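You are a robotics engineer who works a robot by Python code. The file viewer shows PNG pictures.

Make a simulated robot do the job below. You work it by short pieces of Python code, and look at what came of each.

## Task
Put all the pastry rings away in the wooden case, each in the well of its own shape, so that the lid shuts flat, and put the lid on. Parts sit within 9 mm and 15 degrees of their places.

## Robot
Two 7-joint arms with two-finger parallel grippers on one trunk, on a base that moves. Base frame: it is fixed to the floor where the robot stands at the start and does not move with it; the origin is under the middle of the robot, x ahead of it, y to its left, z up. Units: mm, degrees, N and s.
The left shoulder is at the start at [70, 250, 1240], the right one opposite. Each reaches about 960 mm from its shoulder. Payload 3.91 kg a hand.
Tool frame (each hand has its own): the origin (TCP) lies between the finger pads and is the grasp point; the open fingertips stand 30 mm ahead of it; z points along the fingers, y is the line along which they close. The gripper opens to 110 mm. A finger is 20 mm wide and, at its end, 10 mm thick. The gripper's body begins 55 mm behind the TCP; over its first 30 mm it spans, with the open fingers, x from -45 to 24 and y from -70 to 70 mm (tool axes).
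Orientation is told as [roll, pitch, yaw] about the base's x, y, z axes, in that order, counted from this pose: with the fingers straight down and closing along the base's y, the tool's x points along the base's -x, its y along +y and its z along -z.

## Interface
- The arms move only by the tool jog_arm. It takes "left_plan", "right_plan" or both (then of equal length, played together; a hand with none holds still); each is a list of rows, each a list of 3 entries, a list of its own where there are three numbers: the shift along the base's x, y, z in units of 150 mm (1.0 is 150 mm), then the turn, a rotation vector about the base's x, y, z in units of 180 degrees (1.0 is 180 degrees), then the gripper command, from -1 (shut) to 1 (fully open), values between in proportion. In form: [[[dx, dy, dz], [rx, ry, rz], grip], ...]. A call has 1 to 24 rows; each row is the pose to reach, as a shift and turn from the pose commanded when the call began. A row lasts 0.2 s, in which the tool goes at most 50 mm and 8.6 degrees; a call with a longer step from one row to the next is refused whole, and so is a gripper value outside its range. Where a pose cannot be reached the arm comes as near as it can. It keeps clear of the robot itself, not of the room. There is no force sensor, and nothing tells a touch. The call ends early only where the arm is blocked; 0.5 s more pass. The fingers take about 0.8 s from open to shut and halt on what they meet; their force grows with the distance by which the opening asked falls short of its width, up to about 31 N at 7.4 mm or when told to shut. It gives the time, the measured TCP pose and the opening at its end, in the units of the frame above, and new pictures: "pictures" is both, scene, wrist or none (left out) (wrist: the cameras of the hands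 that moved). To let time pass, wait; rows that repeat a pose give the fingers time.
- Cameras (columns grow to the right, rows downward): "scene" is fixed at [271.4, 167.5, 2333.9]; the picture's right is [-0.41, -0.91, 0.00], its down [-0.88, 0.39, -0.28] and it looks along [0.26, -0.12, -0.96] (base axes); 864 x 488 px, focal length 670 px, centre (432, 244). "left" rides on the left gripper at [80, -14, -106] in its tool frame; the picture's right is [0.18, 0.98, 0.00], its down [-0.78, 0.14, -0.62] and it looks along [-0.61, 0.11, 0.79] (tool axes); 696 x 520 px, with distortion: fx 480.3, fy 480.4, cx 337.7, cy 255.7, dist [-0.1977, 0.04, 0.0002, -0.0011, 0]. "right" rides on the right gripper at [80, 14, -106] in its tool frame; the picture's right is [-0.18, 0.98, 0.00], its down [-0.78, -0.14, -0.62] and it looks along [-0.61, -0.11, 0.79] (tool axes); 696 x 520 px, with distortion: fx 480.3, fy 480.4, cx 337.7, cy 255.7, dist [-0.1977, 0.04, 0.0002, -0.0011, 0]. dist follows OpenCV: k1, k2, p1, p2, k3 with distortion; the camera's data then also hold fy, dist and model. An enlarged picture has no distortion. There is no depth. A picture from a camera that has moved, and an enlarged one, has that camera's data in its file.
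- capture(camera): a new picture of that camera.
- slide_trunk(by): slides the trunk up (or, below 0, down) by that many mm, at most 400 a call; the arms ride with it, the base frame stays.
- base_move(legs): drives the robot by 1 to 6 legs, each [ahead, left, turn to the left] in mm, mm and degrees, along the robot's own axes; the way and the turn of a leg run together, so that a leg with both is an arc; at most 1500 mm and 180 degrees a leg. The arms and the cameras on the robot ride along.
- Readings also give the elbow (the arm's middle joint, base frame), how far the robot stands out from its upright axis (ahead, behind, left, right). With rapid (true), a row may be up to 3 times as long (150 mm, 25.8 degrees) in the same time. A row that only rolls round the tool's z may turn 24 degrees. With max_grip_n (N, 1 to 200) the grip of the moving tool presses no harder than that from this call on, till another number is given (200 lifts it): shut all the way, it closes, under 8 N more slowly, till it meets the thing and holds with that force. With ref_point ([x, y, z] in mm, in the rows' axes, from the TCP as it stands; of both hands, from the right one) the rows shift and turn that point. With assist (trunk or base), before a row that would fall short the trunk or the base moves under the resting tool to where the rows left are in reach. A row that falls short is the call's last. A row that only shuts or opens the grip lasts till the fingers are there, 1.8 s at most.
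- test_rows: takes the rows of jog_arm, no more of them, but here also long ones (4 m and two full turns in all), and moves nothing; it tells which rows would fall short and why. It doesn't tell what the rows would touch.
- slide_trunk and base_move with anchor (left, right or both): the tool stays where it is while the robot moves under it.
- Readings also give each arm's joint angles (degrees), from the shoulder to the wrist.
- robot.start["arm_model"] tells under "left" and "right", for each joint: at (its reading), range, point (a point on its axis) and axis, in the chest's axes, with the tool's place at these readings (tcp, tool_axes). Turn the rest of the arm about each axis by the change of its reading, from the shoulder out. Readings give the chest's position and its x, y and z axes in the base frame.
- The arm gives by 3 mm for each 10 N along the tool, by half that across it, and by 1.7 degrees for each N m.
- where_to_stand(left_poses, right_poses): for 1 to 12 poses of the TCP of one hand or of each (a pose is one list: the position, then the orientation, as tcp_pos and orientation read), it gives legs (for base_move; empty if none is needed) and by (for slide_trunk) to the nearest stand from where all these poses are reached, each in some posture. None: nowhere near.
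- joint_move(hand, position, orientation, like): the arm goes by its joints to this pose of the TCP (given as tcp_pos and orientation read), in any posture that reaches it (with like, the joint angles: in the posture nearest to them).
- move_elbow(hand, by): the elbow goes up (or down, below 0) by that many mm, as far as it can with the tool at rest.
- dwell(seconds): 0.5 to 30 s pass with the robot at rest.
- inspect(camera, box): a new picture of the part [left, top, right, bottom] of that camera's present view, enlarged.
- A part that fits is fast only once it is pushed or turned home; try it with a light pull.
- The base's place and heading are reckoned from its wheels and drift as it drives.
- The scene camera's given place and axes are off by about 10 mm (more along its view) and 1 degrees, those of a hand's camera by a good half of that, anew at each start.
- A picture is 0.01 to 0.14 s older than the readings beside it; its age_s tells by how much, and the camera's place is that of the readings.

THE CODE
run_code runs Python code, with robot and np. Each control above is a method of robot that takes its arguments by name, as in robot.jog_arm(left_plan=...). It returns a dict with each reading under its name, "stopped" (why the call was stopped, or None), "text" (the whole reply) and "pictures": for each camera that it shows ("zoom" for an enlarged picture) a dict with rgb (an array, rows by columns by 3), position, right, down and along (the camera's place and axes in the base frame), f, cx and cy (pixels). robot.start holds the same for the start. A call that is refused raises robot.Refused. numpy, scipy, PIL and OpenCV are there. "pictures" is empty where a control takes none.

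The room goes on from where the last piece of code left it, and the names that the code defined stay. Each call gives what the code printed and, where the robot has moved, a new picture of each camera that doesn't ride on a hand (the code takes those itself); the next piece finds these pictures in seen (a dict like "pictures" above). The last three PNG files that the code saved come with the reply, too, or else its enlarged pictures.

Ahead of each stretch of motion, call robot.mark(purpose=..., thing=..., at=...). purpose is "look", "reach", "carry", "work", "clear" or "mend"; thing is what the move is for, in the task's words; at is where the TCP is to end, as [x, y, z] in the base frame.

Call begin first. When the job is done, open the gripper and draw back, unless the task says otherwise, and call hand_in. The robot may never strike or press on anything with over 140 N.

Request:
begin()

```text
The code runs in /workdir/runs/start0.
time_s: 0.0
left_tcp_pos: [648.8, 260.5, 1184.1]
left_orientation: [0.1, 0.2, 0.0]
left_opening: 110.1
left_joint angles: [96.0, 41.6, -78.6, 86.4, -86.5, 105.5, -134.2]
left_elbow: [380.7, 502.8, 1276.3]
right_tcp_pos: [402.5, -137.9, 1187.0]
right_orientation: [0.0, 0.1, 0.0]
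right_opening: 110.1
right_joint angles: [89.2, 38.1, -63.6, 128.5, -73.9, 110.4, -86.9]
right_elbow: [398.1, -481.4, 1244.2]
trunk travel left (down, up): [-675.0, 265.0]
robot x, y, heading: [-6.3, -1.4, 0.1]
stands out: [703.0, 290.0, 581.0, 563.0]
chest position: [5.9, 0.5, 1239.8]
chest axes: [[1.0, 0.0, -0.0041], [0.0, 1.0, -0.0003], [0.0041, 0.0003, 1.0]]
at 0 s; pictures: scene
```

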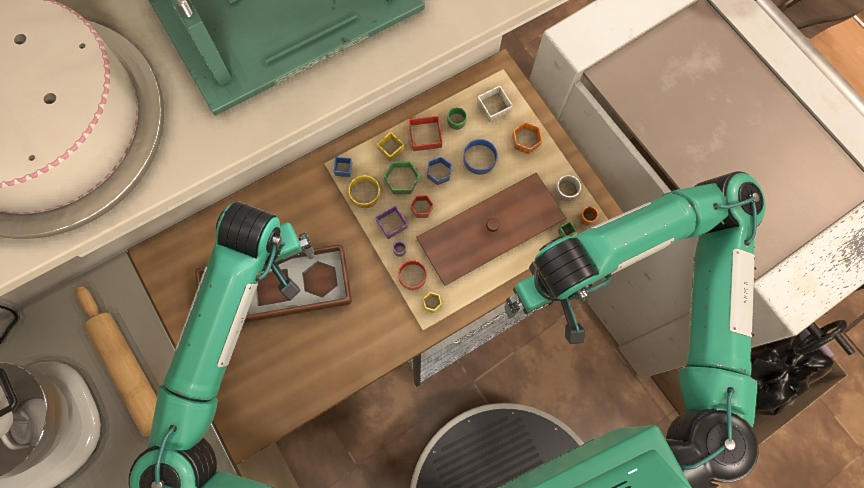

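```python
from PIL import Image
import cv2
print(robot.start.keys())
s=robot.start['pictures']['scene']
print({k:v for k,v in s.items() if k!='rgb'})
def save(p,name):
    Image.fromarray(np.asarray(p['rgb']).astype(np.uint8)).save(name)
z1=robot.inspect(camera='scene',box=[310,60,620,340])
print(z1['text'])
save(z1['pictures']['zoom'],'z1.png')
L0=robot.capture(camera='left');R0=robot.capture(camera='right')
save(L0['pictures']['left'],'L0.png');save(R0['pictures']['right'],'R0.png')
print(L0['text']);print({k:v for k,v in L0['pictures']['left'].items() if k!='rgb'})
print(robot.start['arm_model'])
```

```text
dict_keys(['stopped', 'text', 'time_s', 'left_tcp_pos', 'left_orientation', 'left_opening', 'left_joint angles', 'left_elbow', 'right_tcp_pos', 'right_orientation', 'right_opening', 'right_joint angles', 'right_elbow', 'trunk travel left (down, up)', 'robot x, y, heading', 'stands out', 'chest position', 'chest axes', 'pictures', 'arm_model'])
{'position': array([ 271.4,  167.5, 2333.9]), 'right': array([-0.4091, -0.9125,  0.    ]), 'down': array([-0.8754,  0.3925, -0.282 ]), 'along': array([ 0.2574, -0.1154, -0.9594]), 'f': 670.4, 'cx': 432.0, 'cy': 244.0, 'age_s': 0.118}
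1.74 times; it has an f, cx and cy of its own
taken
{'position': array([ 567.8,  246.2, 1290.6]), 'right': array([-0.1798,  0.9837,  0.    ]), 'down': array([0.7751, 0.1417, 0.6157]), 'along': array([ 0.6057,  0.1108, -0.788 ]), 'f': 480.3, 'cx': 337.7, 'cy': 255.7, 'fy': 480.4, 'dist': array([-0.1977,  0.04  ,  0.0002, -0.0011,  0.    ]), 'model': 'radial', 'age_s': 0.036}
{'left': {'at': [95.96, 41.59, -78.61, 86.4, -86.5, 105.45, -134.25], 'range': [[-66.0, 170.0], [-23.0, 147.0], [-147.0, 147.0], [2.0, 144.0], [-164.0, 164.0], [-115.0, 115.0], [-172.0, 172.0]], 'point': [[65.0, 174.1, 0.6], [65.0, 249.7, 0.7], [154.2, 329.3, 10.4], [374.9, 500.5, 38.4], [468.4, 432.9, 71.7], [637.2, 259.3, 139.9], [637.6, 259.3, 84.9]], 'axis': [[0.0, -1.0, -0.0003], [-0.1079, -0.0003, 0.9942], [-0.7436, -0.6637, -0.0809], [0.2361, -0.1475, -0.9605], [-0.671, 0.6902, -0.2709], [0.716, 0.6981, 0.0053], [-0.0071, -0.0004, 1.0]], 'slides': [False, False, False, False, False, False, False], 'tcp': [638.6, 259.3, -50.1], 'tool_axes': [[-1.0, -0.0004, -0.0071], [-0.0004, 1.0, 0.0004], [0.0071, 0.0004, -1.0]]}, 'right': {'at': [89.24, 38.1, -63.64, 128.48, -73.86, 110.4, -86.89], 'range': [[-66.0, 170.0], [-23.0, 147.0], [-147.0, 147.0], [2.0, 144.0], [-164.0, 164.0], [-115.0, 115.0], [-172.0, 172.0]], 'point': [[65.0, -174.7, 0.6], [65.0, -250.3, 0.5], [159.4, -324.4, -0.4], [390.9, -483.1, 6.3], [403.8, -373.2, 52.9], [390.2, -137.7, 140.6], [390.6, -137.7, 85.6]], 'axis': [[0.0, -1.0, -0.0003], [-0.0092, 0.0003, -1.0], [0.7869, -0.617, -0.0074], [-0.2657, -0.3496, 0.8984], [-0.0537, 0.9358, 0.3483], [-0.9985, -0.0546, -0.0071], [0.0071, 0.0002, -1.0]], 'slides': [False, False, False, False, False, False, False], 'tcp': [391.6, -137.7, -49.4], 'tool_axes': [[-1.0, -0.0003, -0.0071], [-0.0003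, 1.0, 0.0002], [0.0071, 0.0002, -1.0]]}}
at 0 s; pictures: z1.png, L0.png, R0.png
```

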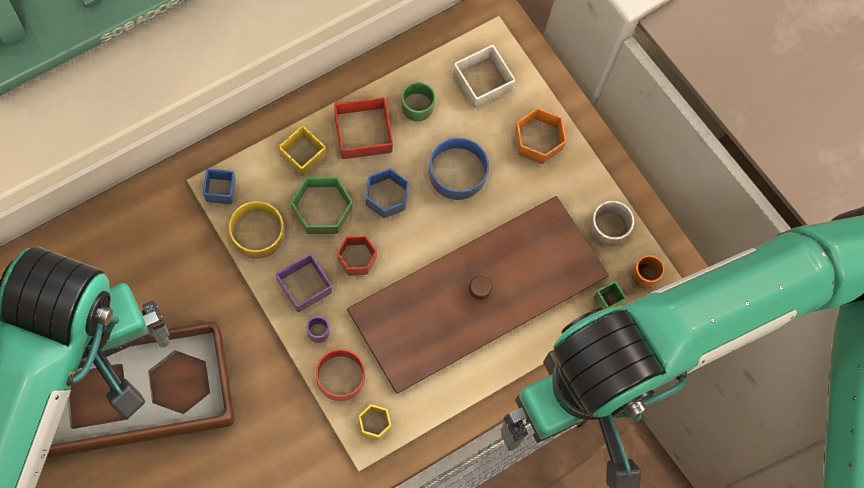

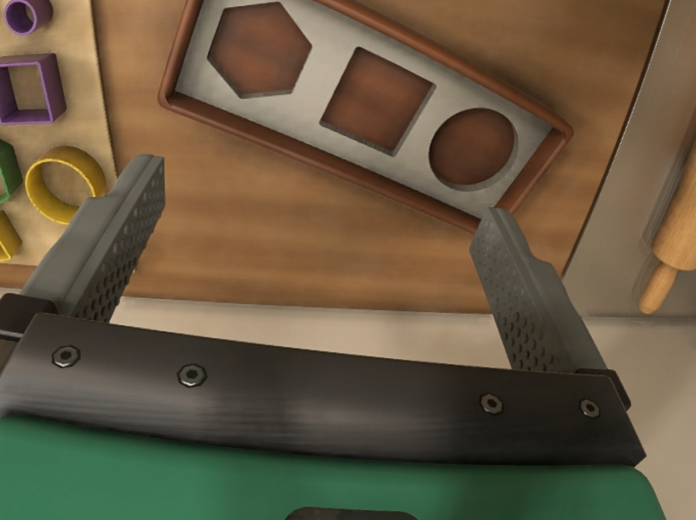

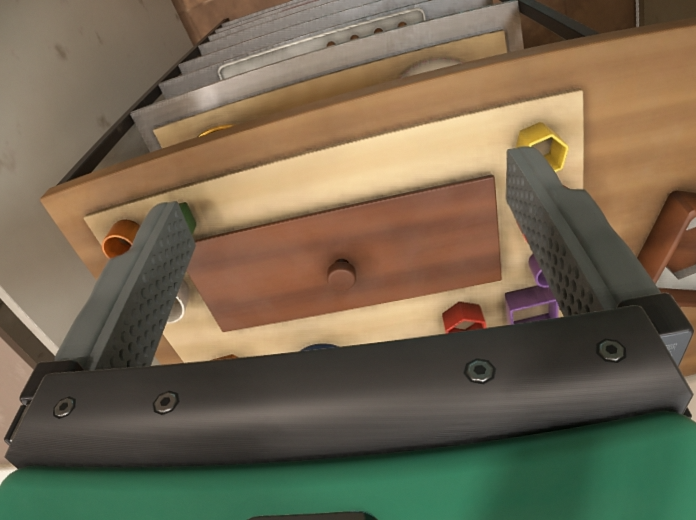

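```python
Z={}
def zoom(cam,box,name):
    r=robot.inspect(camera=cam,box=box); p=r['pictures']['zoom']; Z[name]=p; save(p,name+'.png'); print(name,r['text'],p['rgb'].shape,{k:v for k,v in p.items() if k!='rgb'}); return p
zoom('scene',[315,110,475,215],'a')
zoom('scene',[420,70,580,185],'b')
zoom('scene',[350,185,510,325],'c')
```

```text
a 4.65 times; it has an f, cx and cy of its own (488, 864, 3) {'position': array([ 271.4,  167.5, 2333.9]), 'right': array([-0.4091, -0.9125,  0.    ]), 'down': array([-0.8754,  0.3925, -0.282 ]), 'along': array([ 0.2574, -0.1154, -0.9594]), 'f': 3115.7, 'cx': 604.0, 'cy': 622.8, 'age_s': 0.118}
b 4.24 times; it has an f, cx and cy of its own (488, 864, 3) {'position': array([ 271.4,  167.5, 2333.9]), 'right': array([-0.4091, -0.9125,  0.    ]), 'down': array([-0.8754,  0.3925, -0.282 ]), 'along': array([ 0.2574, -0.1154, -0.9594]), 'f': 2844.8, 'cx': 143.4, 'cy': 738.4, 'age_s': 0.118}
c 3.49 times; it has an f, cx and cy of its own (488, 864, 3) {'position': array([ 271.4,  167.5, 2333.9]), 'right': array([-0.4091, -0.9125,  0.    ]), 'down': array([-0.8754,  0.3925, -0.282 ]), 'along': array([ 0.2574, -0.1154, -0.9594]), 'f': 2336.8, 'cx': 439.0, 'cy': 205.7, 'age_s': 0.118}
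at 0 s; pictures: a.png, b.png, c.png
```

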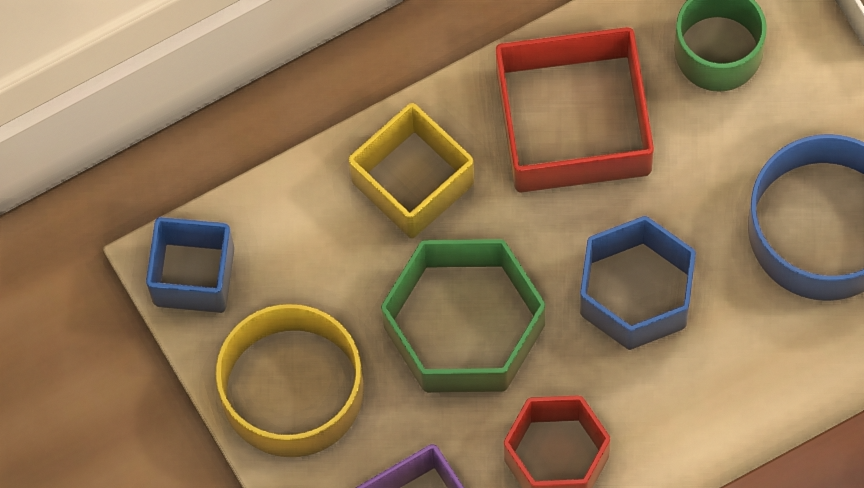

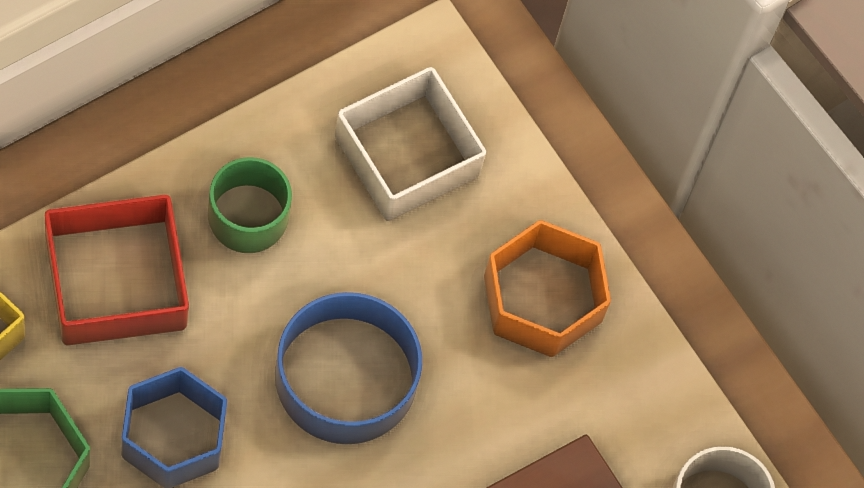

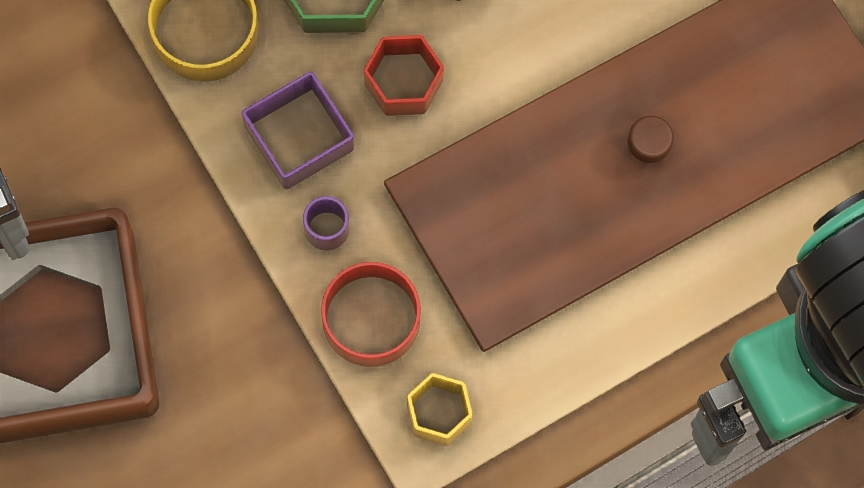

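```python
zoom('scene',[500,160,640,260],'d')
zoom('scene',[190,220,370,335],'e')
zoom('left',[140,0,600,260],'f')
```

```text
d 4.88 times; it has an f, cx and cy of its own (488, 864, 3) {'position': array([ 271.4,  167.5, 2333.9]), 'right': array([-0.4091, -0.9125,  0.    ]), 'down': array([-0.8754,  0.3925, -0.282 ]), 'along': array([ 0.2574, -0.1154, -0.9594]), 'f': 3271.5, 'cx': -241.4, 'cy': 409.9, 'age_s': 0.118}
e 4.24 times; it has an f, cx and cy of its own (488, 864, 3) {'position': array([ 271.4,  167.5, 2333.9]), 'right': array([-0.4091, -0.9125,  0.    ]), 'down': array([-0.8754,  0.3925, -0.282 ]), 'along': array([ 0.2574, -0.1154, -0.9594]), 'f': 2844.8, 'cx': 1077.0, 'cy': 101.8, 'age_s': 0.118}
f 1.34 times; it has an f, cx and cy of its own (517, 696, 3) {'position': array([ 567.8,  246.2, 1290.6]), 'right': array([-0.1798,  0.9837,  0.    ]), 'down': array([0.7751, 0.1417, 0.6157]), 'along': array([ 0.6057,  0.1108, -0.788 ]), 'f': 642.3, 'cx': 292.0, 'cy': 448.5, 'age_s': 0.036}
at 0 s; pictures: d.png, e.png, f.png
```

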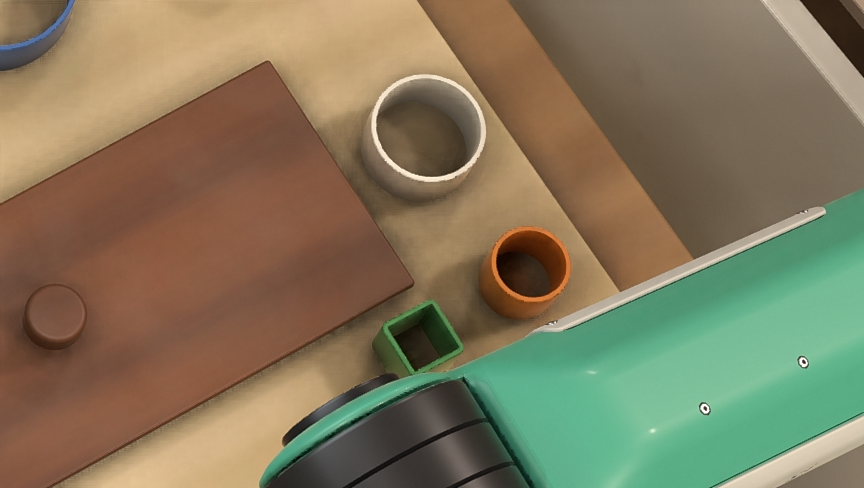

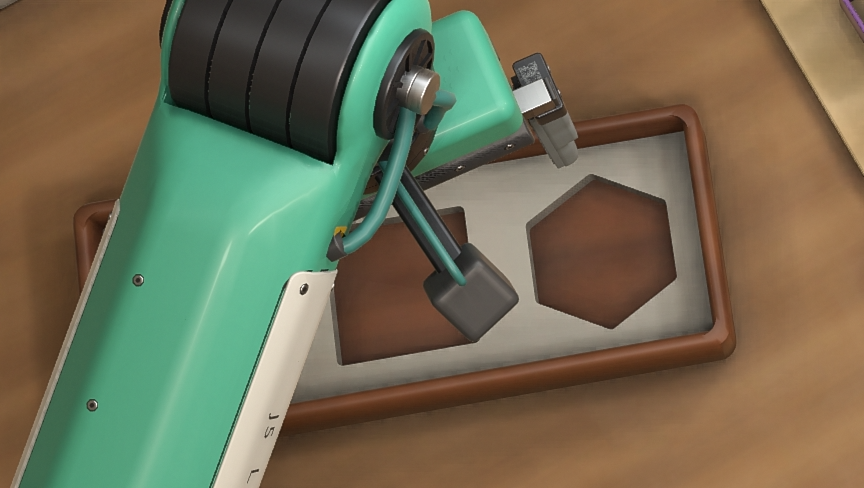

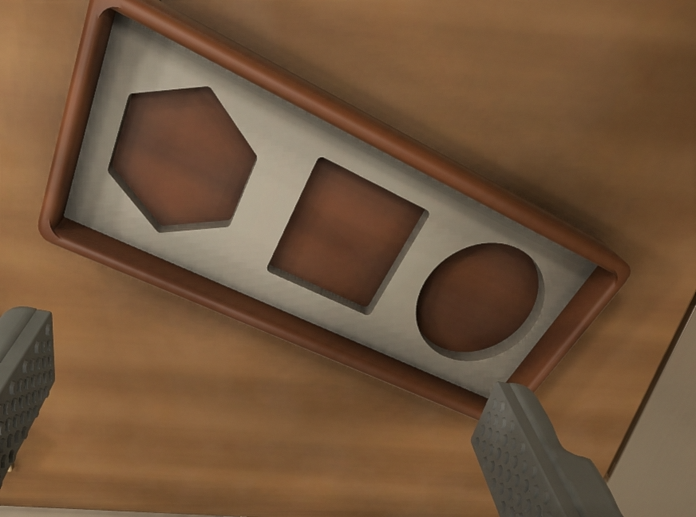

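```python
def ray(p,u,v):
    if p.get('dist') is not None and 'dist' in p:
        K=np.array([[p['f'],0,p['cx']],[0,p.get('fy',p['f']),p['cy']],[0,0,1]])
        xy=cv2.undistortPointsIter(np.array([[[u,v]]],float),K,np.array(p['dist']),None,None,(3,100,1e-9))[0,0]
    else:
        xy=np.array([(u-p['cx'])/p['f'],(v-p['cy'])/p.get('fy',p['f'])])
    d=p['along']+xy[0]*p['right']+xy[1]*p['down']
    return np.array(p['position'],float),d/np.linalg.norm(d)
def onz(p,u,v,z):
    o,d=ray(p,u,v); return o+d*(z-o[2])/d[2]
def tri(*obs):
    A=np.zeros((3,3));b=np.zeros(3);rs=[]
    for p,u,v in obs:
        o,d=ray(p,u,v);M=np.eye(3)-np.outer(d,d);A+=M;b+=M@o;rs.append((o,M))
    x=np.linalg.solve(A,b); return x,[round(float(np.linalg.norm(M@(x-o))),1) for o,M in rs]
def proj(p,X):
    X=np.atleast_2d(X)-p['position']
    x=X@p['right']/(X@p['along']);y=X@p['down']/(X@p['along'])
    if 'dist' in p and p['dist'] is not None:
        k1,k2,p1,p2,k3=p['dist'];r2=x*x+y*y;g=1+k1*r2+k2*r2*r2+k3*r2**3
        x,y=x*g+2*p1*x*y+p2*(r2+2*x*x),y*g+p1*(r2+2*y*y)+2*p2*x*y
    return np.c_[p['cx']+p['f']*x,p['cy']+p.get('fy',p['f'])*y]
np.set_printoptions(precision=1,suppress=True,linewidth=150)
e=[(592,174),(666,199),(677,276),(612,329),(535,302),(527,224)]
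f=[(159,232),(108,168),(131,94),(209,86),(257,157),(229,229)]
for a,b in zip(e,f): print(tri((Z['e'],*a),(Z['f'],*b)))
print('rim corner',tri((Z['e'],686,113),(Z['f'],50,228)), tri((Z['e'],724,345),(Z['f'],104,2)))
Lp=L0['pictures']['left'];Rp=R0['pictures']['right']
print('lid corners')
print(tri((Z['c'],484,350),(Rp,494,176)))
print(tri((Z['c'],385,183),(Rp,501,280)))
print(tri((Z['d'],269,61),(Rp,224,331)))
print('knob',tri((Z['c'],651,137),(Rp,341,275)))
print('mat',tri((s,423,329),(Rp,583,90)))
```

```text
(array([ 640.6,  226.4, 1129.3]), [10.8, 10.8])
(array([ 629.2,  205.2, 1105.4]), [5.3, 5.3])
(array([ 600.8,  213.1, 1111.7]), [2.4, 2.4])
(array([ 580.6,  240.4, 1169.8]), [8.6, 8.6])
(array([ 536.5,  248.3, 1400.6]), [4.2, 4.2])
(array([ 592.9,  249.3, 1252.6]), [11.7, 11.7])
rim corner (array([ 668.3,  180.1, 1071.2]), [10.6, 10.6]) (array([ 579.6,  202.8, 1075.4]), [10.6, 10.6])
lid corners
(array([570.9,  -1.7, 866.3]), [8.0, 8.0])
(array([695.7,   8.2, 884.9]), [12.5, 12.5])
(array([ 707.7, -310.5,  907.7]), [18.1, 18.1])
knob (array([ 644.8, -163.8,  901.8]), [15.3, 15.3])
mat (array([498.2,  87.6, 856.5]), [1.4, 1.4])
at 0 s; pictures: none, as the robot has not moved
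```

```python
cent={'sq_blue':(343,166),'sq_yellow':(390,144),'sq_red':(426,131),'sq_white':(495,100),'sq_purple':(391,220),'sq_green':(569,229),
'c_yellow':(364,189),'c_green':(457,117),'c_blue':(481,155),'c_purple':(399,247),'c_red':(412,274),'c_white':(570,186),'c_orange':(591,214),
'h_green':(401,176),'h_blue':(440,169),'h_red':(422,205),'h_orange':(528,136),'h_yellow':(433,301),'knob':(492,224),'hexwell':(320,279)}
for k,(u,v) in cent.items(): print(k,onz(s,u,v,885))
print(onz(s,420,355,860),onz(s,240,462,860),onz(s,500,406,300))
for h,sg in (('left',-1),('right',1)):
    t=np.array(robot.start[h+'_tcp_pos']); print(h,proj(s,t+[0,sg*60,-30]),proj(s,t+[-80,sg*14,106]))
zoom('scene',[255,215,335,305],'g')
zoom('scene',[490,265,600,350],'h')
zoom('right',[60,60,640,420],'i')
```

```text
sq_blue [918.1 105.1 885. ]
sq_yellow [924.7 -16.9 885. ]
sq_red [ 920.7 -108.   885. ]
sq_white [ 927.5 -292.7  885. ]
sq_purple [750.3  55.1 885. ]
sq_green [ 565.4 -304.8  885. ]
c_yellow [845.1  82.3 885. ]
c_green [ 923.9 -190.4  885. ]
c_blue [ 811.6 -200.6  885. ]
c_purple [684.1  63.8 885. ]
c_red [614.9  62.2 885. ]
c_white [ 657.1 -355.   885. ]
c_orange [ 576.8 -367.2  885. ]
h_green [839.7  -8.4 885. ]
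h_blue [818.7 -98.3 885. ]
h_red [754.5 -24.  885. ]
h_orange [ 810.1 -322.8  885. ]
h_yellow [540.1  44.6 885. ]
knob [ 647.6 -150.6  885. ]
hexwell [687.9 253.1 885. ]
[446.9 117.6 860. ] [397.5 551.1 860. ] [280.  -56.4 300. ]
left [[331.  252.4]] [[310.5 284.8]]
right [[527.8 312. ]] [[589.1 330.2]]
g 5.42 times; it has an f, cx and cy of its own (488, 864, 3) {'position': array([ 271.4,  167.5, 2333.9]), 'right': array([-0.4, -0.9,  0. ]), 'down': array([-0.9,  0.4, -0.3]), 'along': array([ 0.3, -0.1, -1. ]), 'f': 3635.0, 'cx': 1174.8, 'cy': 157.2, 'age_s': 0.118}
h 5.74 times; it has an f, cx and cy of its own (488, 864, 3) {'position': array([ 271.4,  167.5, 2333.9]), 'right': array([-0.4, -0.9,  0. ]), 'down': array([-0.9,  0.4, -0.3]), 'along': array([ 0.3, -0.1, -1. ]), 'f': 3848.8, 'cx': -216.8, 'cy': -120.6, 'age_s': 0.118}
i 1.06 times; it has an f, cx and cy of its own (517, 696, 3) {'position': array([ 322.8, -123. , 1293.7]), 'right': array([ 0.2,  1. , -0. ]), 'down': array([ 0.8, -0.1,  0.6]), 'along': array([ 0.6, -0.1, -0.8]), 'f': 508.9, 'cx': 329.1, 'cy': 278.9, 'age_s': 0.026}
at 0 s; pictures: g.png, h.png, i.png
```

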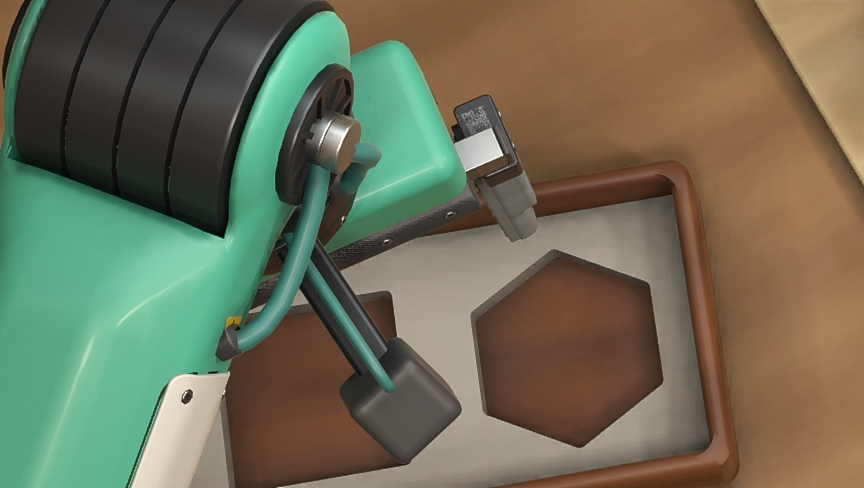

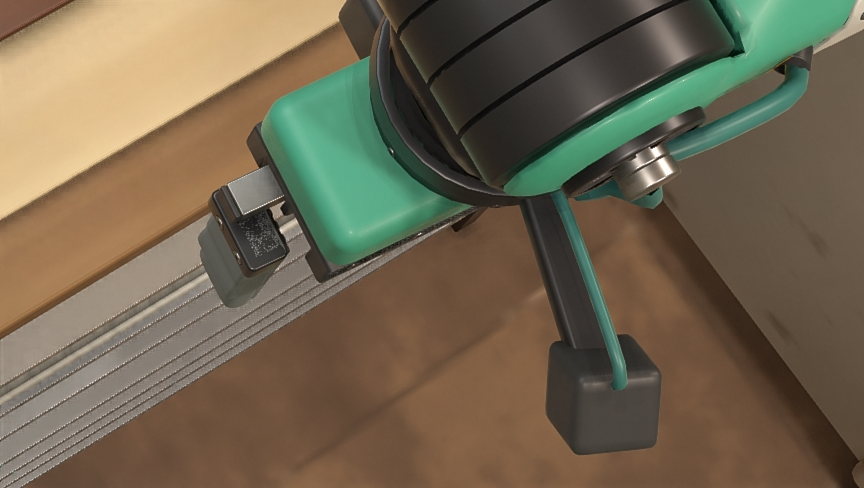

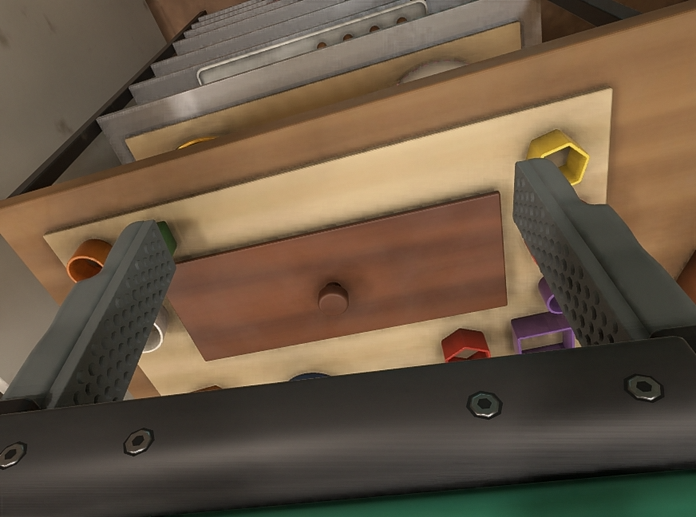

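```python
zoom('right',[130,20,530,170],'j')
zoom('right',[440,100,620,235],'k')
zoom('right',[70,180,250,335],'l')
```

```text
j 1.59 times; it has an f, cx and cy of its own (517, 696, 3) {'position': array([ 322.8, -123. , 1293.7]), 'right': array([ 0.2,  1. , -0. ]), 'down': array([ 0.8, -0.1,  0.6]), 'along': array([ 0.6, -0.1, -0.8]), 'f': 761.5, 'cx': 361.5, 'cy': 531.7, 'age_s': 0.026}
k 3.31 times; it has an f, cx and cy of its own (517, 696, 3) {'position': array([ 322.8, -123. , 1293.7]), 'right': array([ 0.2,  1. , -0. ]), 'down': array([ 0.8, -0.1,  0.6]), 'along': array([ 0.6, -0.1, -0.8]), 'f': 1589.0, 'cx': -342.0, 'cy': 579.1, 'age_s': 0.026}
l 3.10 times; it has an f, cx and cy of its own (517, 696, 3) {'position': array([ 322.8, -123. , 1293.7]), 'right': array([ 0.2,  1. , -0. ]), 'down': array([ 0.8, -0.1,  0.6]), 'along': array([ 0.6, -0.1, -0.8]), 'f': 1491.2, 'cx': 931.2, 'cy': 252.5, 'age_s': 0.026}
at 0 s; pictures: j.png, k.png, l.png
```

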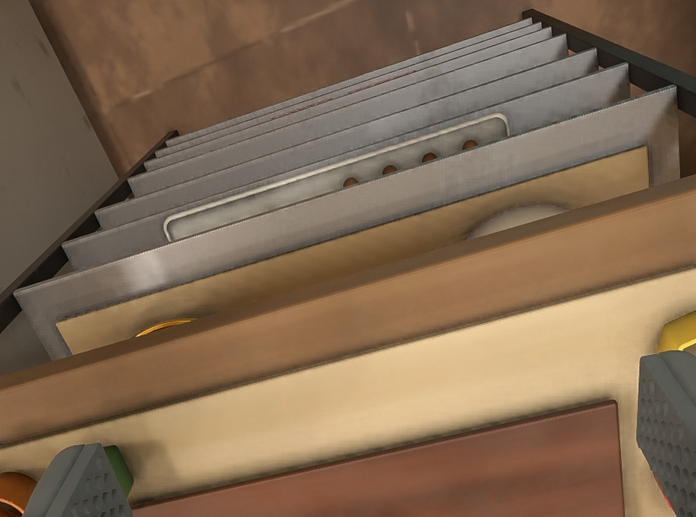

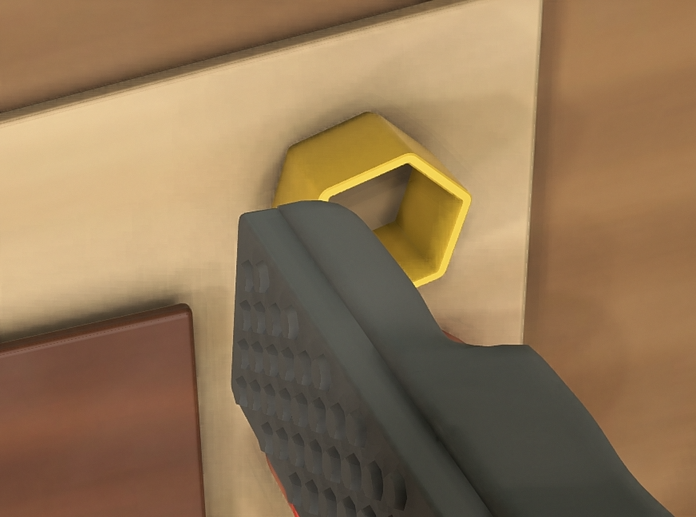

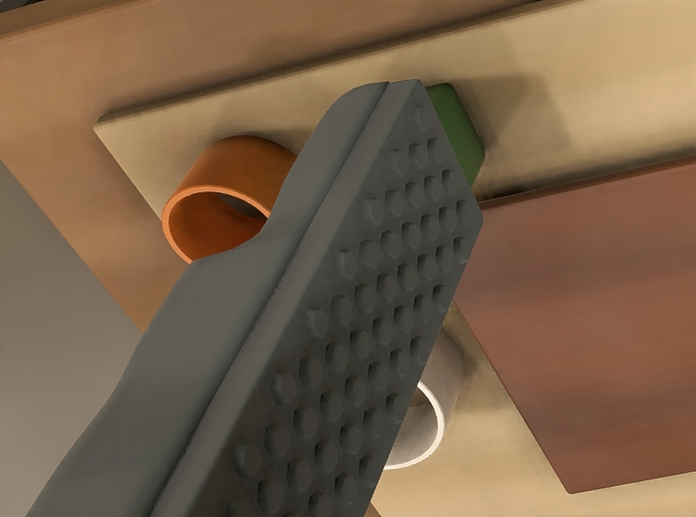

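```python
zoom('right',[175,105,260,160],'m')
zoom('scene',[405,300,560,395],'n')
zoom('left',[0,0,180,290],'o')
```

```text
m 7.63 times; it has an f, cx and cy of its own (517, 696, 3) {'position': array([ 322.8, -123. , 1293.7]), 'right': array([ 0.2,  1. , -0. ]), 'down': array([ 0.8, -0.1,  0.6]), 'along': array([ 0.6, -0.1, -0.8]), 'f': 3664.9, 'cx': 1296.3, 'cy': 1229.1, 'age_s': 0.026}
n 5.14 times; it has an f, cx and cy of its own (488, 864, 3) {'position': array([ 271.4,  167.5, 2333.9]), 'right': array([-0.4, -0.9,  0. ]), 'down': array([-0.9,  0.4, -0.3]), 'along': array([ 0.3, -0.1, -1. ]), 'f': 3443.7, 'cx': 172.6, 'cy': -287.7, 'age_s': 0.118}
o 1.49 times; it has an f, cx and cy of its own (517, 696, 3) {'position': array([ 567.8,  246.2, 1290.6]), 'right': array([-0.2,  1. ,  0. ]), 'down': array([0.8, 0.1, 0.6]), 'along': array([ 0.6,  0.1, -0.8]), 'f': 716.7, 'cx': 673.5, 'cy': 460.0, 'age_s': 0.036}
at 0 s; pictures: m.png, n.png, o.png
```

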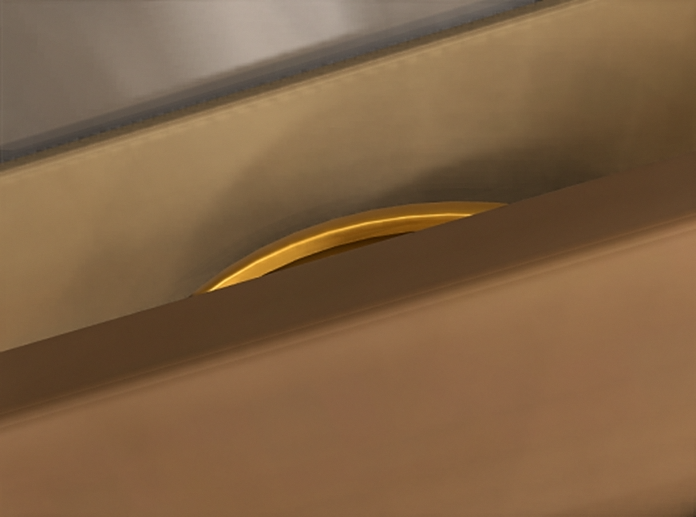

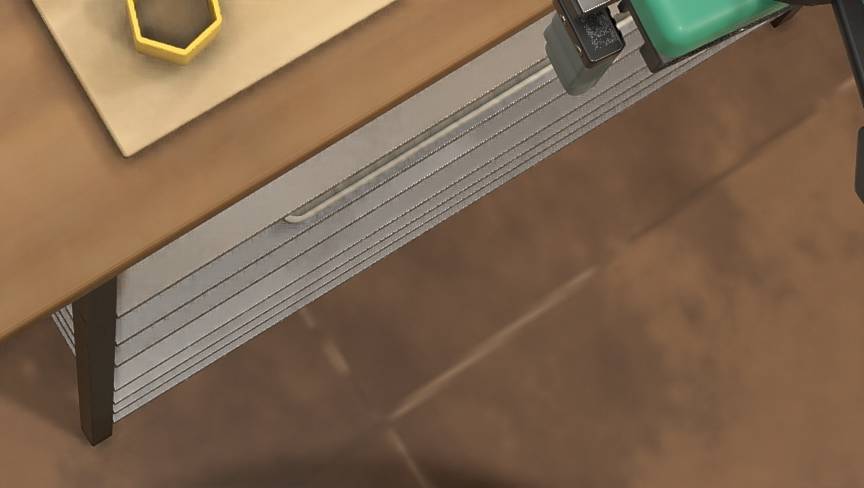

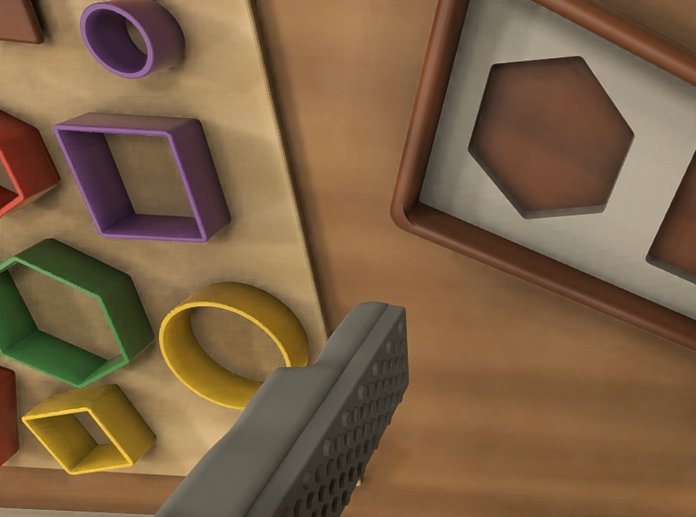

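```python
from scipy.spatial.transform import Rotation as Ro
from scipy.optimize import least_squares
R0m=np.diag([-1.,1,-1])
def toolR(o): return Ro.from_euler('xyz',o,degrees=True).as_matrix()@R0m
def camR(p): 
    M=np.c_[p['right'],p['down'],p['along']];U,_,Vt=np.linalg.svd(M);return U@Vt
def corr(p,c):
    # c: 3 shift (camera axes), 3 rot (deg, camera axes)
    q=dict(p);R=camR(p);q['position']=np.array(p['position'])+R@np.array(c[:3]);R=R@Ro.from_rotvec(np.radians(c[3:6])).as_matrix()
    q['right'],q['down'],q['along']=R[:,0],R[:,1],R[:,2];return q
P=[ [('s',Z['c'],484,350),('r',Z['k'],190,305)],
 [('s',Z['d'],269,61),('r',Z['l'],568,493)],
 [('s',Z['c'],385,183),('r',Z['i'],507,305),('l',Z['o'],44,42)],
 [('s',Z['n'],127,156),('r',Z['i'],612,89)],
 [('s',Z['c'],651,137),('r',Z['i'],333,300)],
 [('s',Z['c'],243,112),('l',Z['o'],209,240)],
 [('s',Z['c'],312,72),('l',Z['o'],103,237)],
 [('s',Z['c'],353,137),('l',Z['o'],54,125)],
 [('s',Z['c'],284,178),('l',Z['o'],170,131)],
 [('s',Z['a'],349,160),('l',Z['o'],135,464)],
 [('s',Z['a'],412,103),('l',Z['o'],72,474)],
 [('s',Z['a'],474,160),('l',Z['o'],22,418)],
 [('s',Z['a'],411,220),('l',Z['o'],89,403)],
]+[[('s',Z['e'],*a),('l',Z['f'],*b)] for a,b in zip(e,f)]
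grp=[0,0,0,1,2]+[3]*8+[4]*6
st=robot.start
fix=[('s',Z['g'],522,238,np.array(st['left_tcp_pos'])+[0,-60,-30]),('s',Z['h'],238,303,np.array(st['right_tcp_pos'])+[0,60,-30])]
def res(x):
    C={'s':x[:6],'l':x[6:12],'r':x[12:18]};zs=x[18:23];X=x[23:].reshape(-1,2);r=[]
    for ob,xy,g in zip(P,X,grp):
        for k,p,u,v in ob: r+=list((proj(corr(p,C[k]),[*xy,zs[g]])[0]-[u,v])/2)
    for k,p,u,v,W in fix: r+=list((proj(corr(p,C[k]),W)[0]-[u,v])/6)
    r+=list(x[:3]/10)+list(x[3:6]/1)+list(x[6:9]/4)+list(x[9:12]/.6)+list(x[12:15]/4)+list(x[15:18]/.6)
    return np.array(r)
x0=np.r_[np.zeros(18),866,860,885,885,870,np.ravel([onz(ob[0][1],ob[0][2],ob[0][3],875)[:2] for ob in P])]
sol=least_squares(res,x0);x=sol.x
np.set_printoptions(precision=2)
print(x[:23]);print(sol.fun)
CS=x[:6].copy();CL=x[6:12].copy();CR=x[12:18].copy()
for k,(u,v) in cent.items(): print(k,onz(corr(s,CS),u,v,x[21]))
```

```text
[  2.09  -4.9    9.06   0.22   1.44   0.49   0.49   3.89   0.18  -0.05   0.51  -0.05  -2.3    2.68   2.53  -0.26  -0.22  -0.11 923.67 913.76 939.55
 943.93 926.96]
[-0.11  0.93 -0.14  0.37  0.22 -0.1   0.18 -0.06 -0.32 -0.43 -0.05 -0.51 -0.05 -0.15  0.   -0.26  0.12 -0.4  -0.2   0.15 -0.34  0.16 -0.63  0.4
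 -0.58  0.2  -0.56 -0.41 -0.19 -0.41  0.23  0.03  0.12  0.05 -0.02  0.29 -0.13  0.2  -0.02 -0.1   0.05 -0.17  0.08 -0.23  0.23 -0.36  0.2  -0.21
  0.33 -0.28  0.26  0.45 -0.02  0.71 -0.23 -0.01 -0.21 -0.13  0.24  0.82 -0.27  0.83 -0.29  0.42 -0.48  0.22  0.33 -0.19  0.39  0.    0.77 -0.2
  0.81  0.23 -0.28 -0.69  0.17 -0.8   0.27 -0.12 -0.32 -0.76  0.21 -0.49  0.91  0.22  1.44  0.49  0.12  0.97  0.04 -0.08  0.85 -0.08 -0.58  0.67
  0.63 -0.43 -0.36 -0.18]
sq_blue [884.98  64.15 943.93]
sq_yellow [890.59 -52.59 943.93]
sq_red [ 886.27 -139.87  943.93]
sq_white [ 891.75 -317.77  943.93]
sq_purple [724.92  18.8  943.93]
sq_green [ 544.84 -324.77  943.93]
c_yellow [815.4   43.47 943.93]
c_green [ 888.87 -219.12  943.93]
c_blue [ 781.49 -227.42  943.93]
c_purple [661.91  28.1  943.93]
c_red [595.92  27.55 943.93]
c_white [ 632.35 -374.59  943.93]
c_orange [ 555.11 -385.34  943.93]
h_green [809.71 -43.25 943.93]
h_blue [ 788.98 -129.13  943.93]
h_red [728.33 -56.97 943.93]
h_orange [ 779.27 -345.41  943.93]
h_yellow [524.38  11.76 943.93]
knob [ 625.1  -177.11  943.93]
hexwell [667.23 208.49 943.93]
at 0 s; pictures: none, as the robot has not moved
```

```python
from scipy.ndimage import map_coordinates, gaussian_filter
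def outline(n,a,m=48):
    # points and tangents, flat normals at k*360/n
    if n==0:
        t=np.linspace(0,2*np.pi,m,endpoint=False)
        return np.c_[np.cos(t),np.sin(t)]*a,np.c_[-np.sin(t),np.cos(t)]
    k=m//n;u=np.linspace(-.8,.8,k)*np.tan(np.pi/n);P=[];T=[]
    for i in range(n):
        th=2*np.pi*i/n;nn=np.array([np.cos(th),np.sin(th)]);tt=np.array([-nn[1],nn[0]])
        P.append(a*(nn+u[:,None]*tt));T.append(np.tile(tt,(k,1)))
    return np.vstack(P),np.vstack(T)
def gauge(n,xy):
    if n==0: return np.linalg.norm(xy,axis=-1)
    th=2*np.pi*np.arange(n)/n
    return (xy@np.array([np.cos(th),np.sin(th)])).max(-1)
def ringR(r): return Ro.from_euler('z',r['yaw'],degrees=True).as_matrix() if 'tx' not in r else Ro.from_rotvec(np.radians([r['tx'],r['ty'],0])).as_matrix()@Ro.from_euler('z',r['yaw'],degrees=True).as_matrix()
def ring_edges(r,m=48):
    # r: n,a,t,h,x,y,z(top),yaw ; returns pts, tangents, label
    R=ringR(r);c=np.array([r['x'],r['y'],r['z']]);P=[];T=[];Lb=[]
    for i,(a,dz) in enumerate(((r['a'],0),(r['a']-r['t'],0),(r['a'],-r['h']),(r['a']-r['t'],-r['h']))):
        p,t=outline(r['n'],a,m);P.append(np.c_[p,np.full(len(p),dz)]@R.T+c);T.append(np.c_[t,np.zeros(len(t))]@R.T);Lb+=[i]*len(p)
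    return np.vstack(P),np.vstack(T),np.array(Lb)
def hidden_by(r,P,o,eps=0.15):
    R=ringR(r);c=np.array([r['x'],r['y'],r['z']]);Q=(P-c)@R;O=(o-c)@R
    D=O-Q;D/=np.linalg.norm(D,axis=1)[:,None]
    z0=np.maximum(Q[:,2],-r['h'])
    zz=z0[:,None]+(0-z0)[:,None]*np.linspace(0,1,60)
    tt=(zz-Q[:,2:3])/D[:,2:3];XY=Q[:,None,:2]+tt[...,None]*D[:,None,:2]
    g=gauge(r['n'],XY)
    return ((g<r['a']-eps)&(g>r['a']-r['t']+eps)).any(1)&(Q[:,2]<-0.3)
def prep(p,sig=1.0):
    key='_im%.1f'%sig
    if key not in p: p[key]=gaussian_filter(np.sqrt(np.asarray(p['rgb'],float))*16,(sig,sig,0))
    return p[key]
def find_edges(im,uv,nrm,w,ming=1.5):
    w=np.broadcast_to(w,(len(uv),));W=float(np.ceil(w.max()))
    ss=np.arange(-W-1,W+1.01,.5);tg=np.c_[-nrm[:,1],nrm[:,0]]
    prof=0
    for o in (-2,0,2):
        pts=uv[:,None]+ss[None,:,None]*nrm[:,None]+o*tg[:,None]
        prof=prof+np.stack([map_coordinates(im[...,c],[pts[...,1]-.5,pts[...,0]-.5],order=1,mode='nearest') for c in range(3)],-1)/3
    g=np.linalg.norm(prof[:,2:]-prof[:,:-2],axis=-1);s2=ss[1:-1]
    pk=np.zeros_like(g,bool);pk[:,1:-1]=(g[:,1:-1]>=g[:,:-2])&(g[:,1:-1]>g[:,2:])
    sc=g*pk*np.exp(-.5*(s2[None]/(w[:,None]*.7))**2)*(np.abs(s2)[None]<=w[:,None])
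    i=sc.argmax(1);ar=np.arange(len(uv));ok=(sc[ar,i]>0)&(g[ar,i]>ming)
    i=np.clip(i,1,g.shape[1]-2);a,b,c=g[ar,i-1],g[ar,i],g[ar,i+1]
    d=s2[i]+.5*np.clip(.5*(a-c)/(a-2*b+c-1e-9),-1,1)
    H,Wd=im.shape[:2];ok&=(uv[:,0]>4)&(uv[:,0]<Wd-4)&(uv[:,1]>4)&(uv[:,1]<H-4)
    return d,ok,b
def match(p,im,P,T,wmm,vis=None,ming=1.5):
    uv=proj(p,P);t=proj(p,P+T*.1)-uv;t/=np.linalg.norm(t,axis=1)[:,None];nr=np.c_[t[:,1],-t[:,0]]
    dep=(P-p['position'])@p['along'];sc=p['f']/np.maximum(dep,20)
    d,ok,g=find_edges(im,uv,nr,np.clip(wmm*sc,1.5,60),ming);ok&=dep>20
    if vis is not None: ok&=vis
    return uv+d[:,None]*nr,nr,ok,sc
def fit_ring(r,pics,free,ws=(4,2.5,1.5,1,.8),others=(),labels=(0,1,2,3),maskf=None,m=60):
    r=dict(r)
    for w in ws:
        P,T,Lb=ring_edges(r,m);M=[]
        for p,im in pics:
            vis=~hidden_by(r,P,p['position'])&np.isin(Lb,labels)
            for o in others: vis&=~hidden_by(o,P,p['position'],-.5)
            if maskf: vis&=maskf(p,P)
            M.append((p,)+match(p,im,P,T,w,vis))
        def rs(x):
            q=dict(r);q.update(zip(free,x));P=ring_edges(q,m)[0]
            return np.concatenate([(((proj(p,P)-uv)*nr).sum(1)/sc)[ok] for p,uv,nr,ok,sc in M]+[1e-2*(x-x0)])
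        x0=np.array([r[k] for k in free],float)
        so=least_squares(rs,x0,loss='soft_l1' if w>1.4 else 'cauchy',f_scale=max(w/4,.2));r.update(zip(free,map(float,so.x)))
    r['err']=float(np.median(np.abs(so.fun)));r['N']=len(so.fun);r['inl']=float((np.abs(so.fun)<.4).mean());r['_M']=M
    return r
def draw(p,rs,im=None,col=(0,255,255),others=()):
    im=np.array(p['rgb'],np.uint8).copy() if im is None else im
    for r in rs:
        P,T,Lb=ring_edges(r,72);vis=~hidden_by(r,P,p['position'])
        for o in others:
            if o is not r: vis&=~hidden_by(o,P,p['position'])
        vis&=(P-p['position'])@p['along']>20
        for u,v in proj(p,P)[vis]:
            if 0<=u<im.shape[1] and 0<=v<im.shape[0]: cv2.circle(im,(int(u),int(v)),1,col,-1)
    return im
def show(r): return ' '.join('%s=%.2f'%(k,r[k]) for k in ('x','y','z','yaw','a','t','h','tx','ty','err','inl','N') if k in r)
ZT=944.
def init_poly(p,pts,n):
    W=np.array([onz(corr(p,CS),u,v,ZT) for u,v in pts])[:,:2];c=W.mean(0);d=W-c
    if n==0: return dict(n=0,x=c[0],y=c[1],z=ZT,yaw=0,a=np.linalg.norm(d,axis=1).mean(),t=2.3,h=25)
    ang=np.angle(np.exp(1j*n*np.arctan2(d[:,1],d[:,0])).mean()*-1)/n
    return dict(n=n,x=c[0],y=c[1],z=ZT,yaw=np.degrees(ang),a=np.linalg.norm(d,axis=1).mean()*np.cos(np.pi/n),t=2.3,h=25)
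I={'sq_blue':('a',[(156,217),(231,223),(223,290),(147,285)]),'sq_yellow':('a',[(349,160),(412,102),(474,160),(411,220)]),
'sq_red':('a',[(497,44),(633,27),(653,151),(514,169)]),'sq_white':('b',[(338,111),(432,67),(486,152),(391,199)]),
'sq_purple':('c',[(243,112),(312,71),(354,137),(284,179)]),'sq_green':('d',[(383,325),(432,299),(464,348),(414,375)]),
'c_yellow':('a',[(217,372),(362,372),(289,304),(289,440)]),'c_green':('b',[(210,194),(291,194),(250,156),(250,232)]),
'c_blue':('b',[(279,359),(422,359),(350,292),(350,427)]),'c_purple':('c',[(304,217),(348,217),(326,196),(326,239)]),
'c_red':('c',[(322,309),(420,309),(371,262),(371,357)]),'c_white':('d',[(371,128),(486,128),(428,74),(428,183)]),'c_orange':('d',[(490,264),(571,264),(530,226),(530,302)]),
'h_green':('a',[(421,240),(503,239),(545,305),(507,374),(423,374),(382,307)]),'h_blue':('a',[(646,216),(695,249),(689,306),(633,331),(581,297),(587,240)]),
'h_red':('a',[(528,397),(581,395),(610,440),(584,488),(531,488),(504,443)]),'h_orange':('b',[(540,221),(599,242),(610,301),(560,338),(499,316),(489,257)]),
'h_yellow':('c',[(436,373),(466,383),(472,414),(446,436),(415,426),(408,395)])}
rings={};SZ={};tiles=[]
for k,(pn,pts) in I.items():
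    n={'s':4,'c':0,'h':6}[k[0]];r=init_poly(Z[pn],pts,n)
    u,v=proj(corr(s,CS),[r['x'],r['y'],ZT-10])[0]
    p=robot.inspect(camera='scene',box=[int(u-72),int(v-40),int(u+72),int(v+41)])['pictures']['zoom'];SZ[k]=p
    pc=corr(p,CS);im=prep(p)
    r=fit_ring(r,[(pc,im)],['x','y','a']+(['yaw'] if n else []),ws=(1.2,1),labels=(0,1))
    r=fit_ring(r,[(pc,im)],['h'],ws=(3,2),labels=(2,3))
    r=fit_ring(r,[(pc,im)],['x','y','a','t','h']+(['yaw'] if n else []),ws=(1,1,.8));rings[k]=r
    print(k,show(r));tiles.append(draw(pc,[r])[114:374,302:562])
Image.fromarray(np.vstack([np.hstack(tiles[i*6:i*6+6]) for i in range(3)])).save('t.png')
```

```text
sq_blue x=888.07 y=63.97 z=944.00 yaw=-30.17 a=18.07 t=2.26 h=27.59 err=0.11 inl=0.90 N=180.00
sq_yellow x=889.28 y=-53.24 z=944.00 yaw=20.04 a=22.10 t=2.20 h=25.03 err=0.08 inl=0.91 N=171.00
sq_red x=886.25 y=-138.97 z=944.00 yaw=-16.22 a=34.25 t=2.32 h=27.51 err=0.10 inl=0.87 N=179.00
sq_white x=888.59 y=-317.05 z=944.00 yaw=3.49 a=30.25 t=2.27 h=27.44 err=0.08 inl=0.95 N=166.00
sq_purple x=723.08 y=18.42 z=944.00 yaw=7.31 a=25.92 t=1.98 h=28.22 err=0.08 inl=0.91 N=184.00
sq_green x=545.24 y=-323.10 z=944.00 yaw=3.75 a=13.83 t=2.02 h=28.03 err=0.05 inl=0.91 N=170.00
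c_yellow x=813.39 y=44.04 z=944.00 yaw=0.00 a=34.15 t=2.19 h=28.12 err=0.09 inl=0.87 N=177.00
c_green x=891.39 y=-221.12 z=944.00 yaw=0.00 a=22.16 t=2.22 h=25.59 err=0.08 inl=0.92 N=171.00
c_blue x=782.95 y=-227.44 z=944.00 yaw=0.00 a=38.24 t=2.16 h=28.38 err=0.06 inl=0.90 N=176.00
c_purple x=660.30 y=27.47 z=944.00 yaw=0.00 a=13.73 t=1.92 h=28.36 err=0.07 inl=0.88 N=179.00
c_red x=595.86 y=26.34 z=944.00 yaw=0.00 a=30.05 t=2.05 h=29.14 err=0.11 inl=0.90 N=183.00
c_white x=632.66 y=-373.01 z=944.00 yaw=0.00 a=26.12 t=2.19 h=23.71 err=0.08 inl=0.92 N=180.00
c_orange x=555.54 y=-383.89 z=944.00 yaw=0.00 a=17.92 t=2.07 h=28.58 err=0.05 inl=0.92 N=173.00
h_green x=809.39 y=-44.99 z=944.00 yaw=-23.79 a=34.05 t=1.99 h=28.24 err=0.09 inl=0.88 N=182.00
h_blue x=790.25 y=-128.19 z=944.00 yaw=-2.16 a=26.19 t=2.19 h=28.47 err=0.06 inl=0.94 N=167.00
h_red x=728.97 y=-57.13 z=944.00 yaw=-21.99 a=22.00 t=2.07 h=28.41 err=0.09 inl=0.87 N=181.00
h_orange x=780.33 y=-345.76 z=944.00 yaw=11.73 a=30.09 t=2.05 h=26.59 err=0.08 inl=0.83 N=182.00
h_yellow x=524.73 y=12.20 z=944.00 yaw=18.66 a=16.89 t=2.14 h=8.46 err=0.09 inl=0.73 N=128.00
at 0 s; pictures: t.png
```

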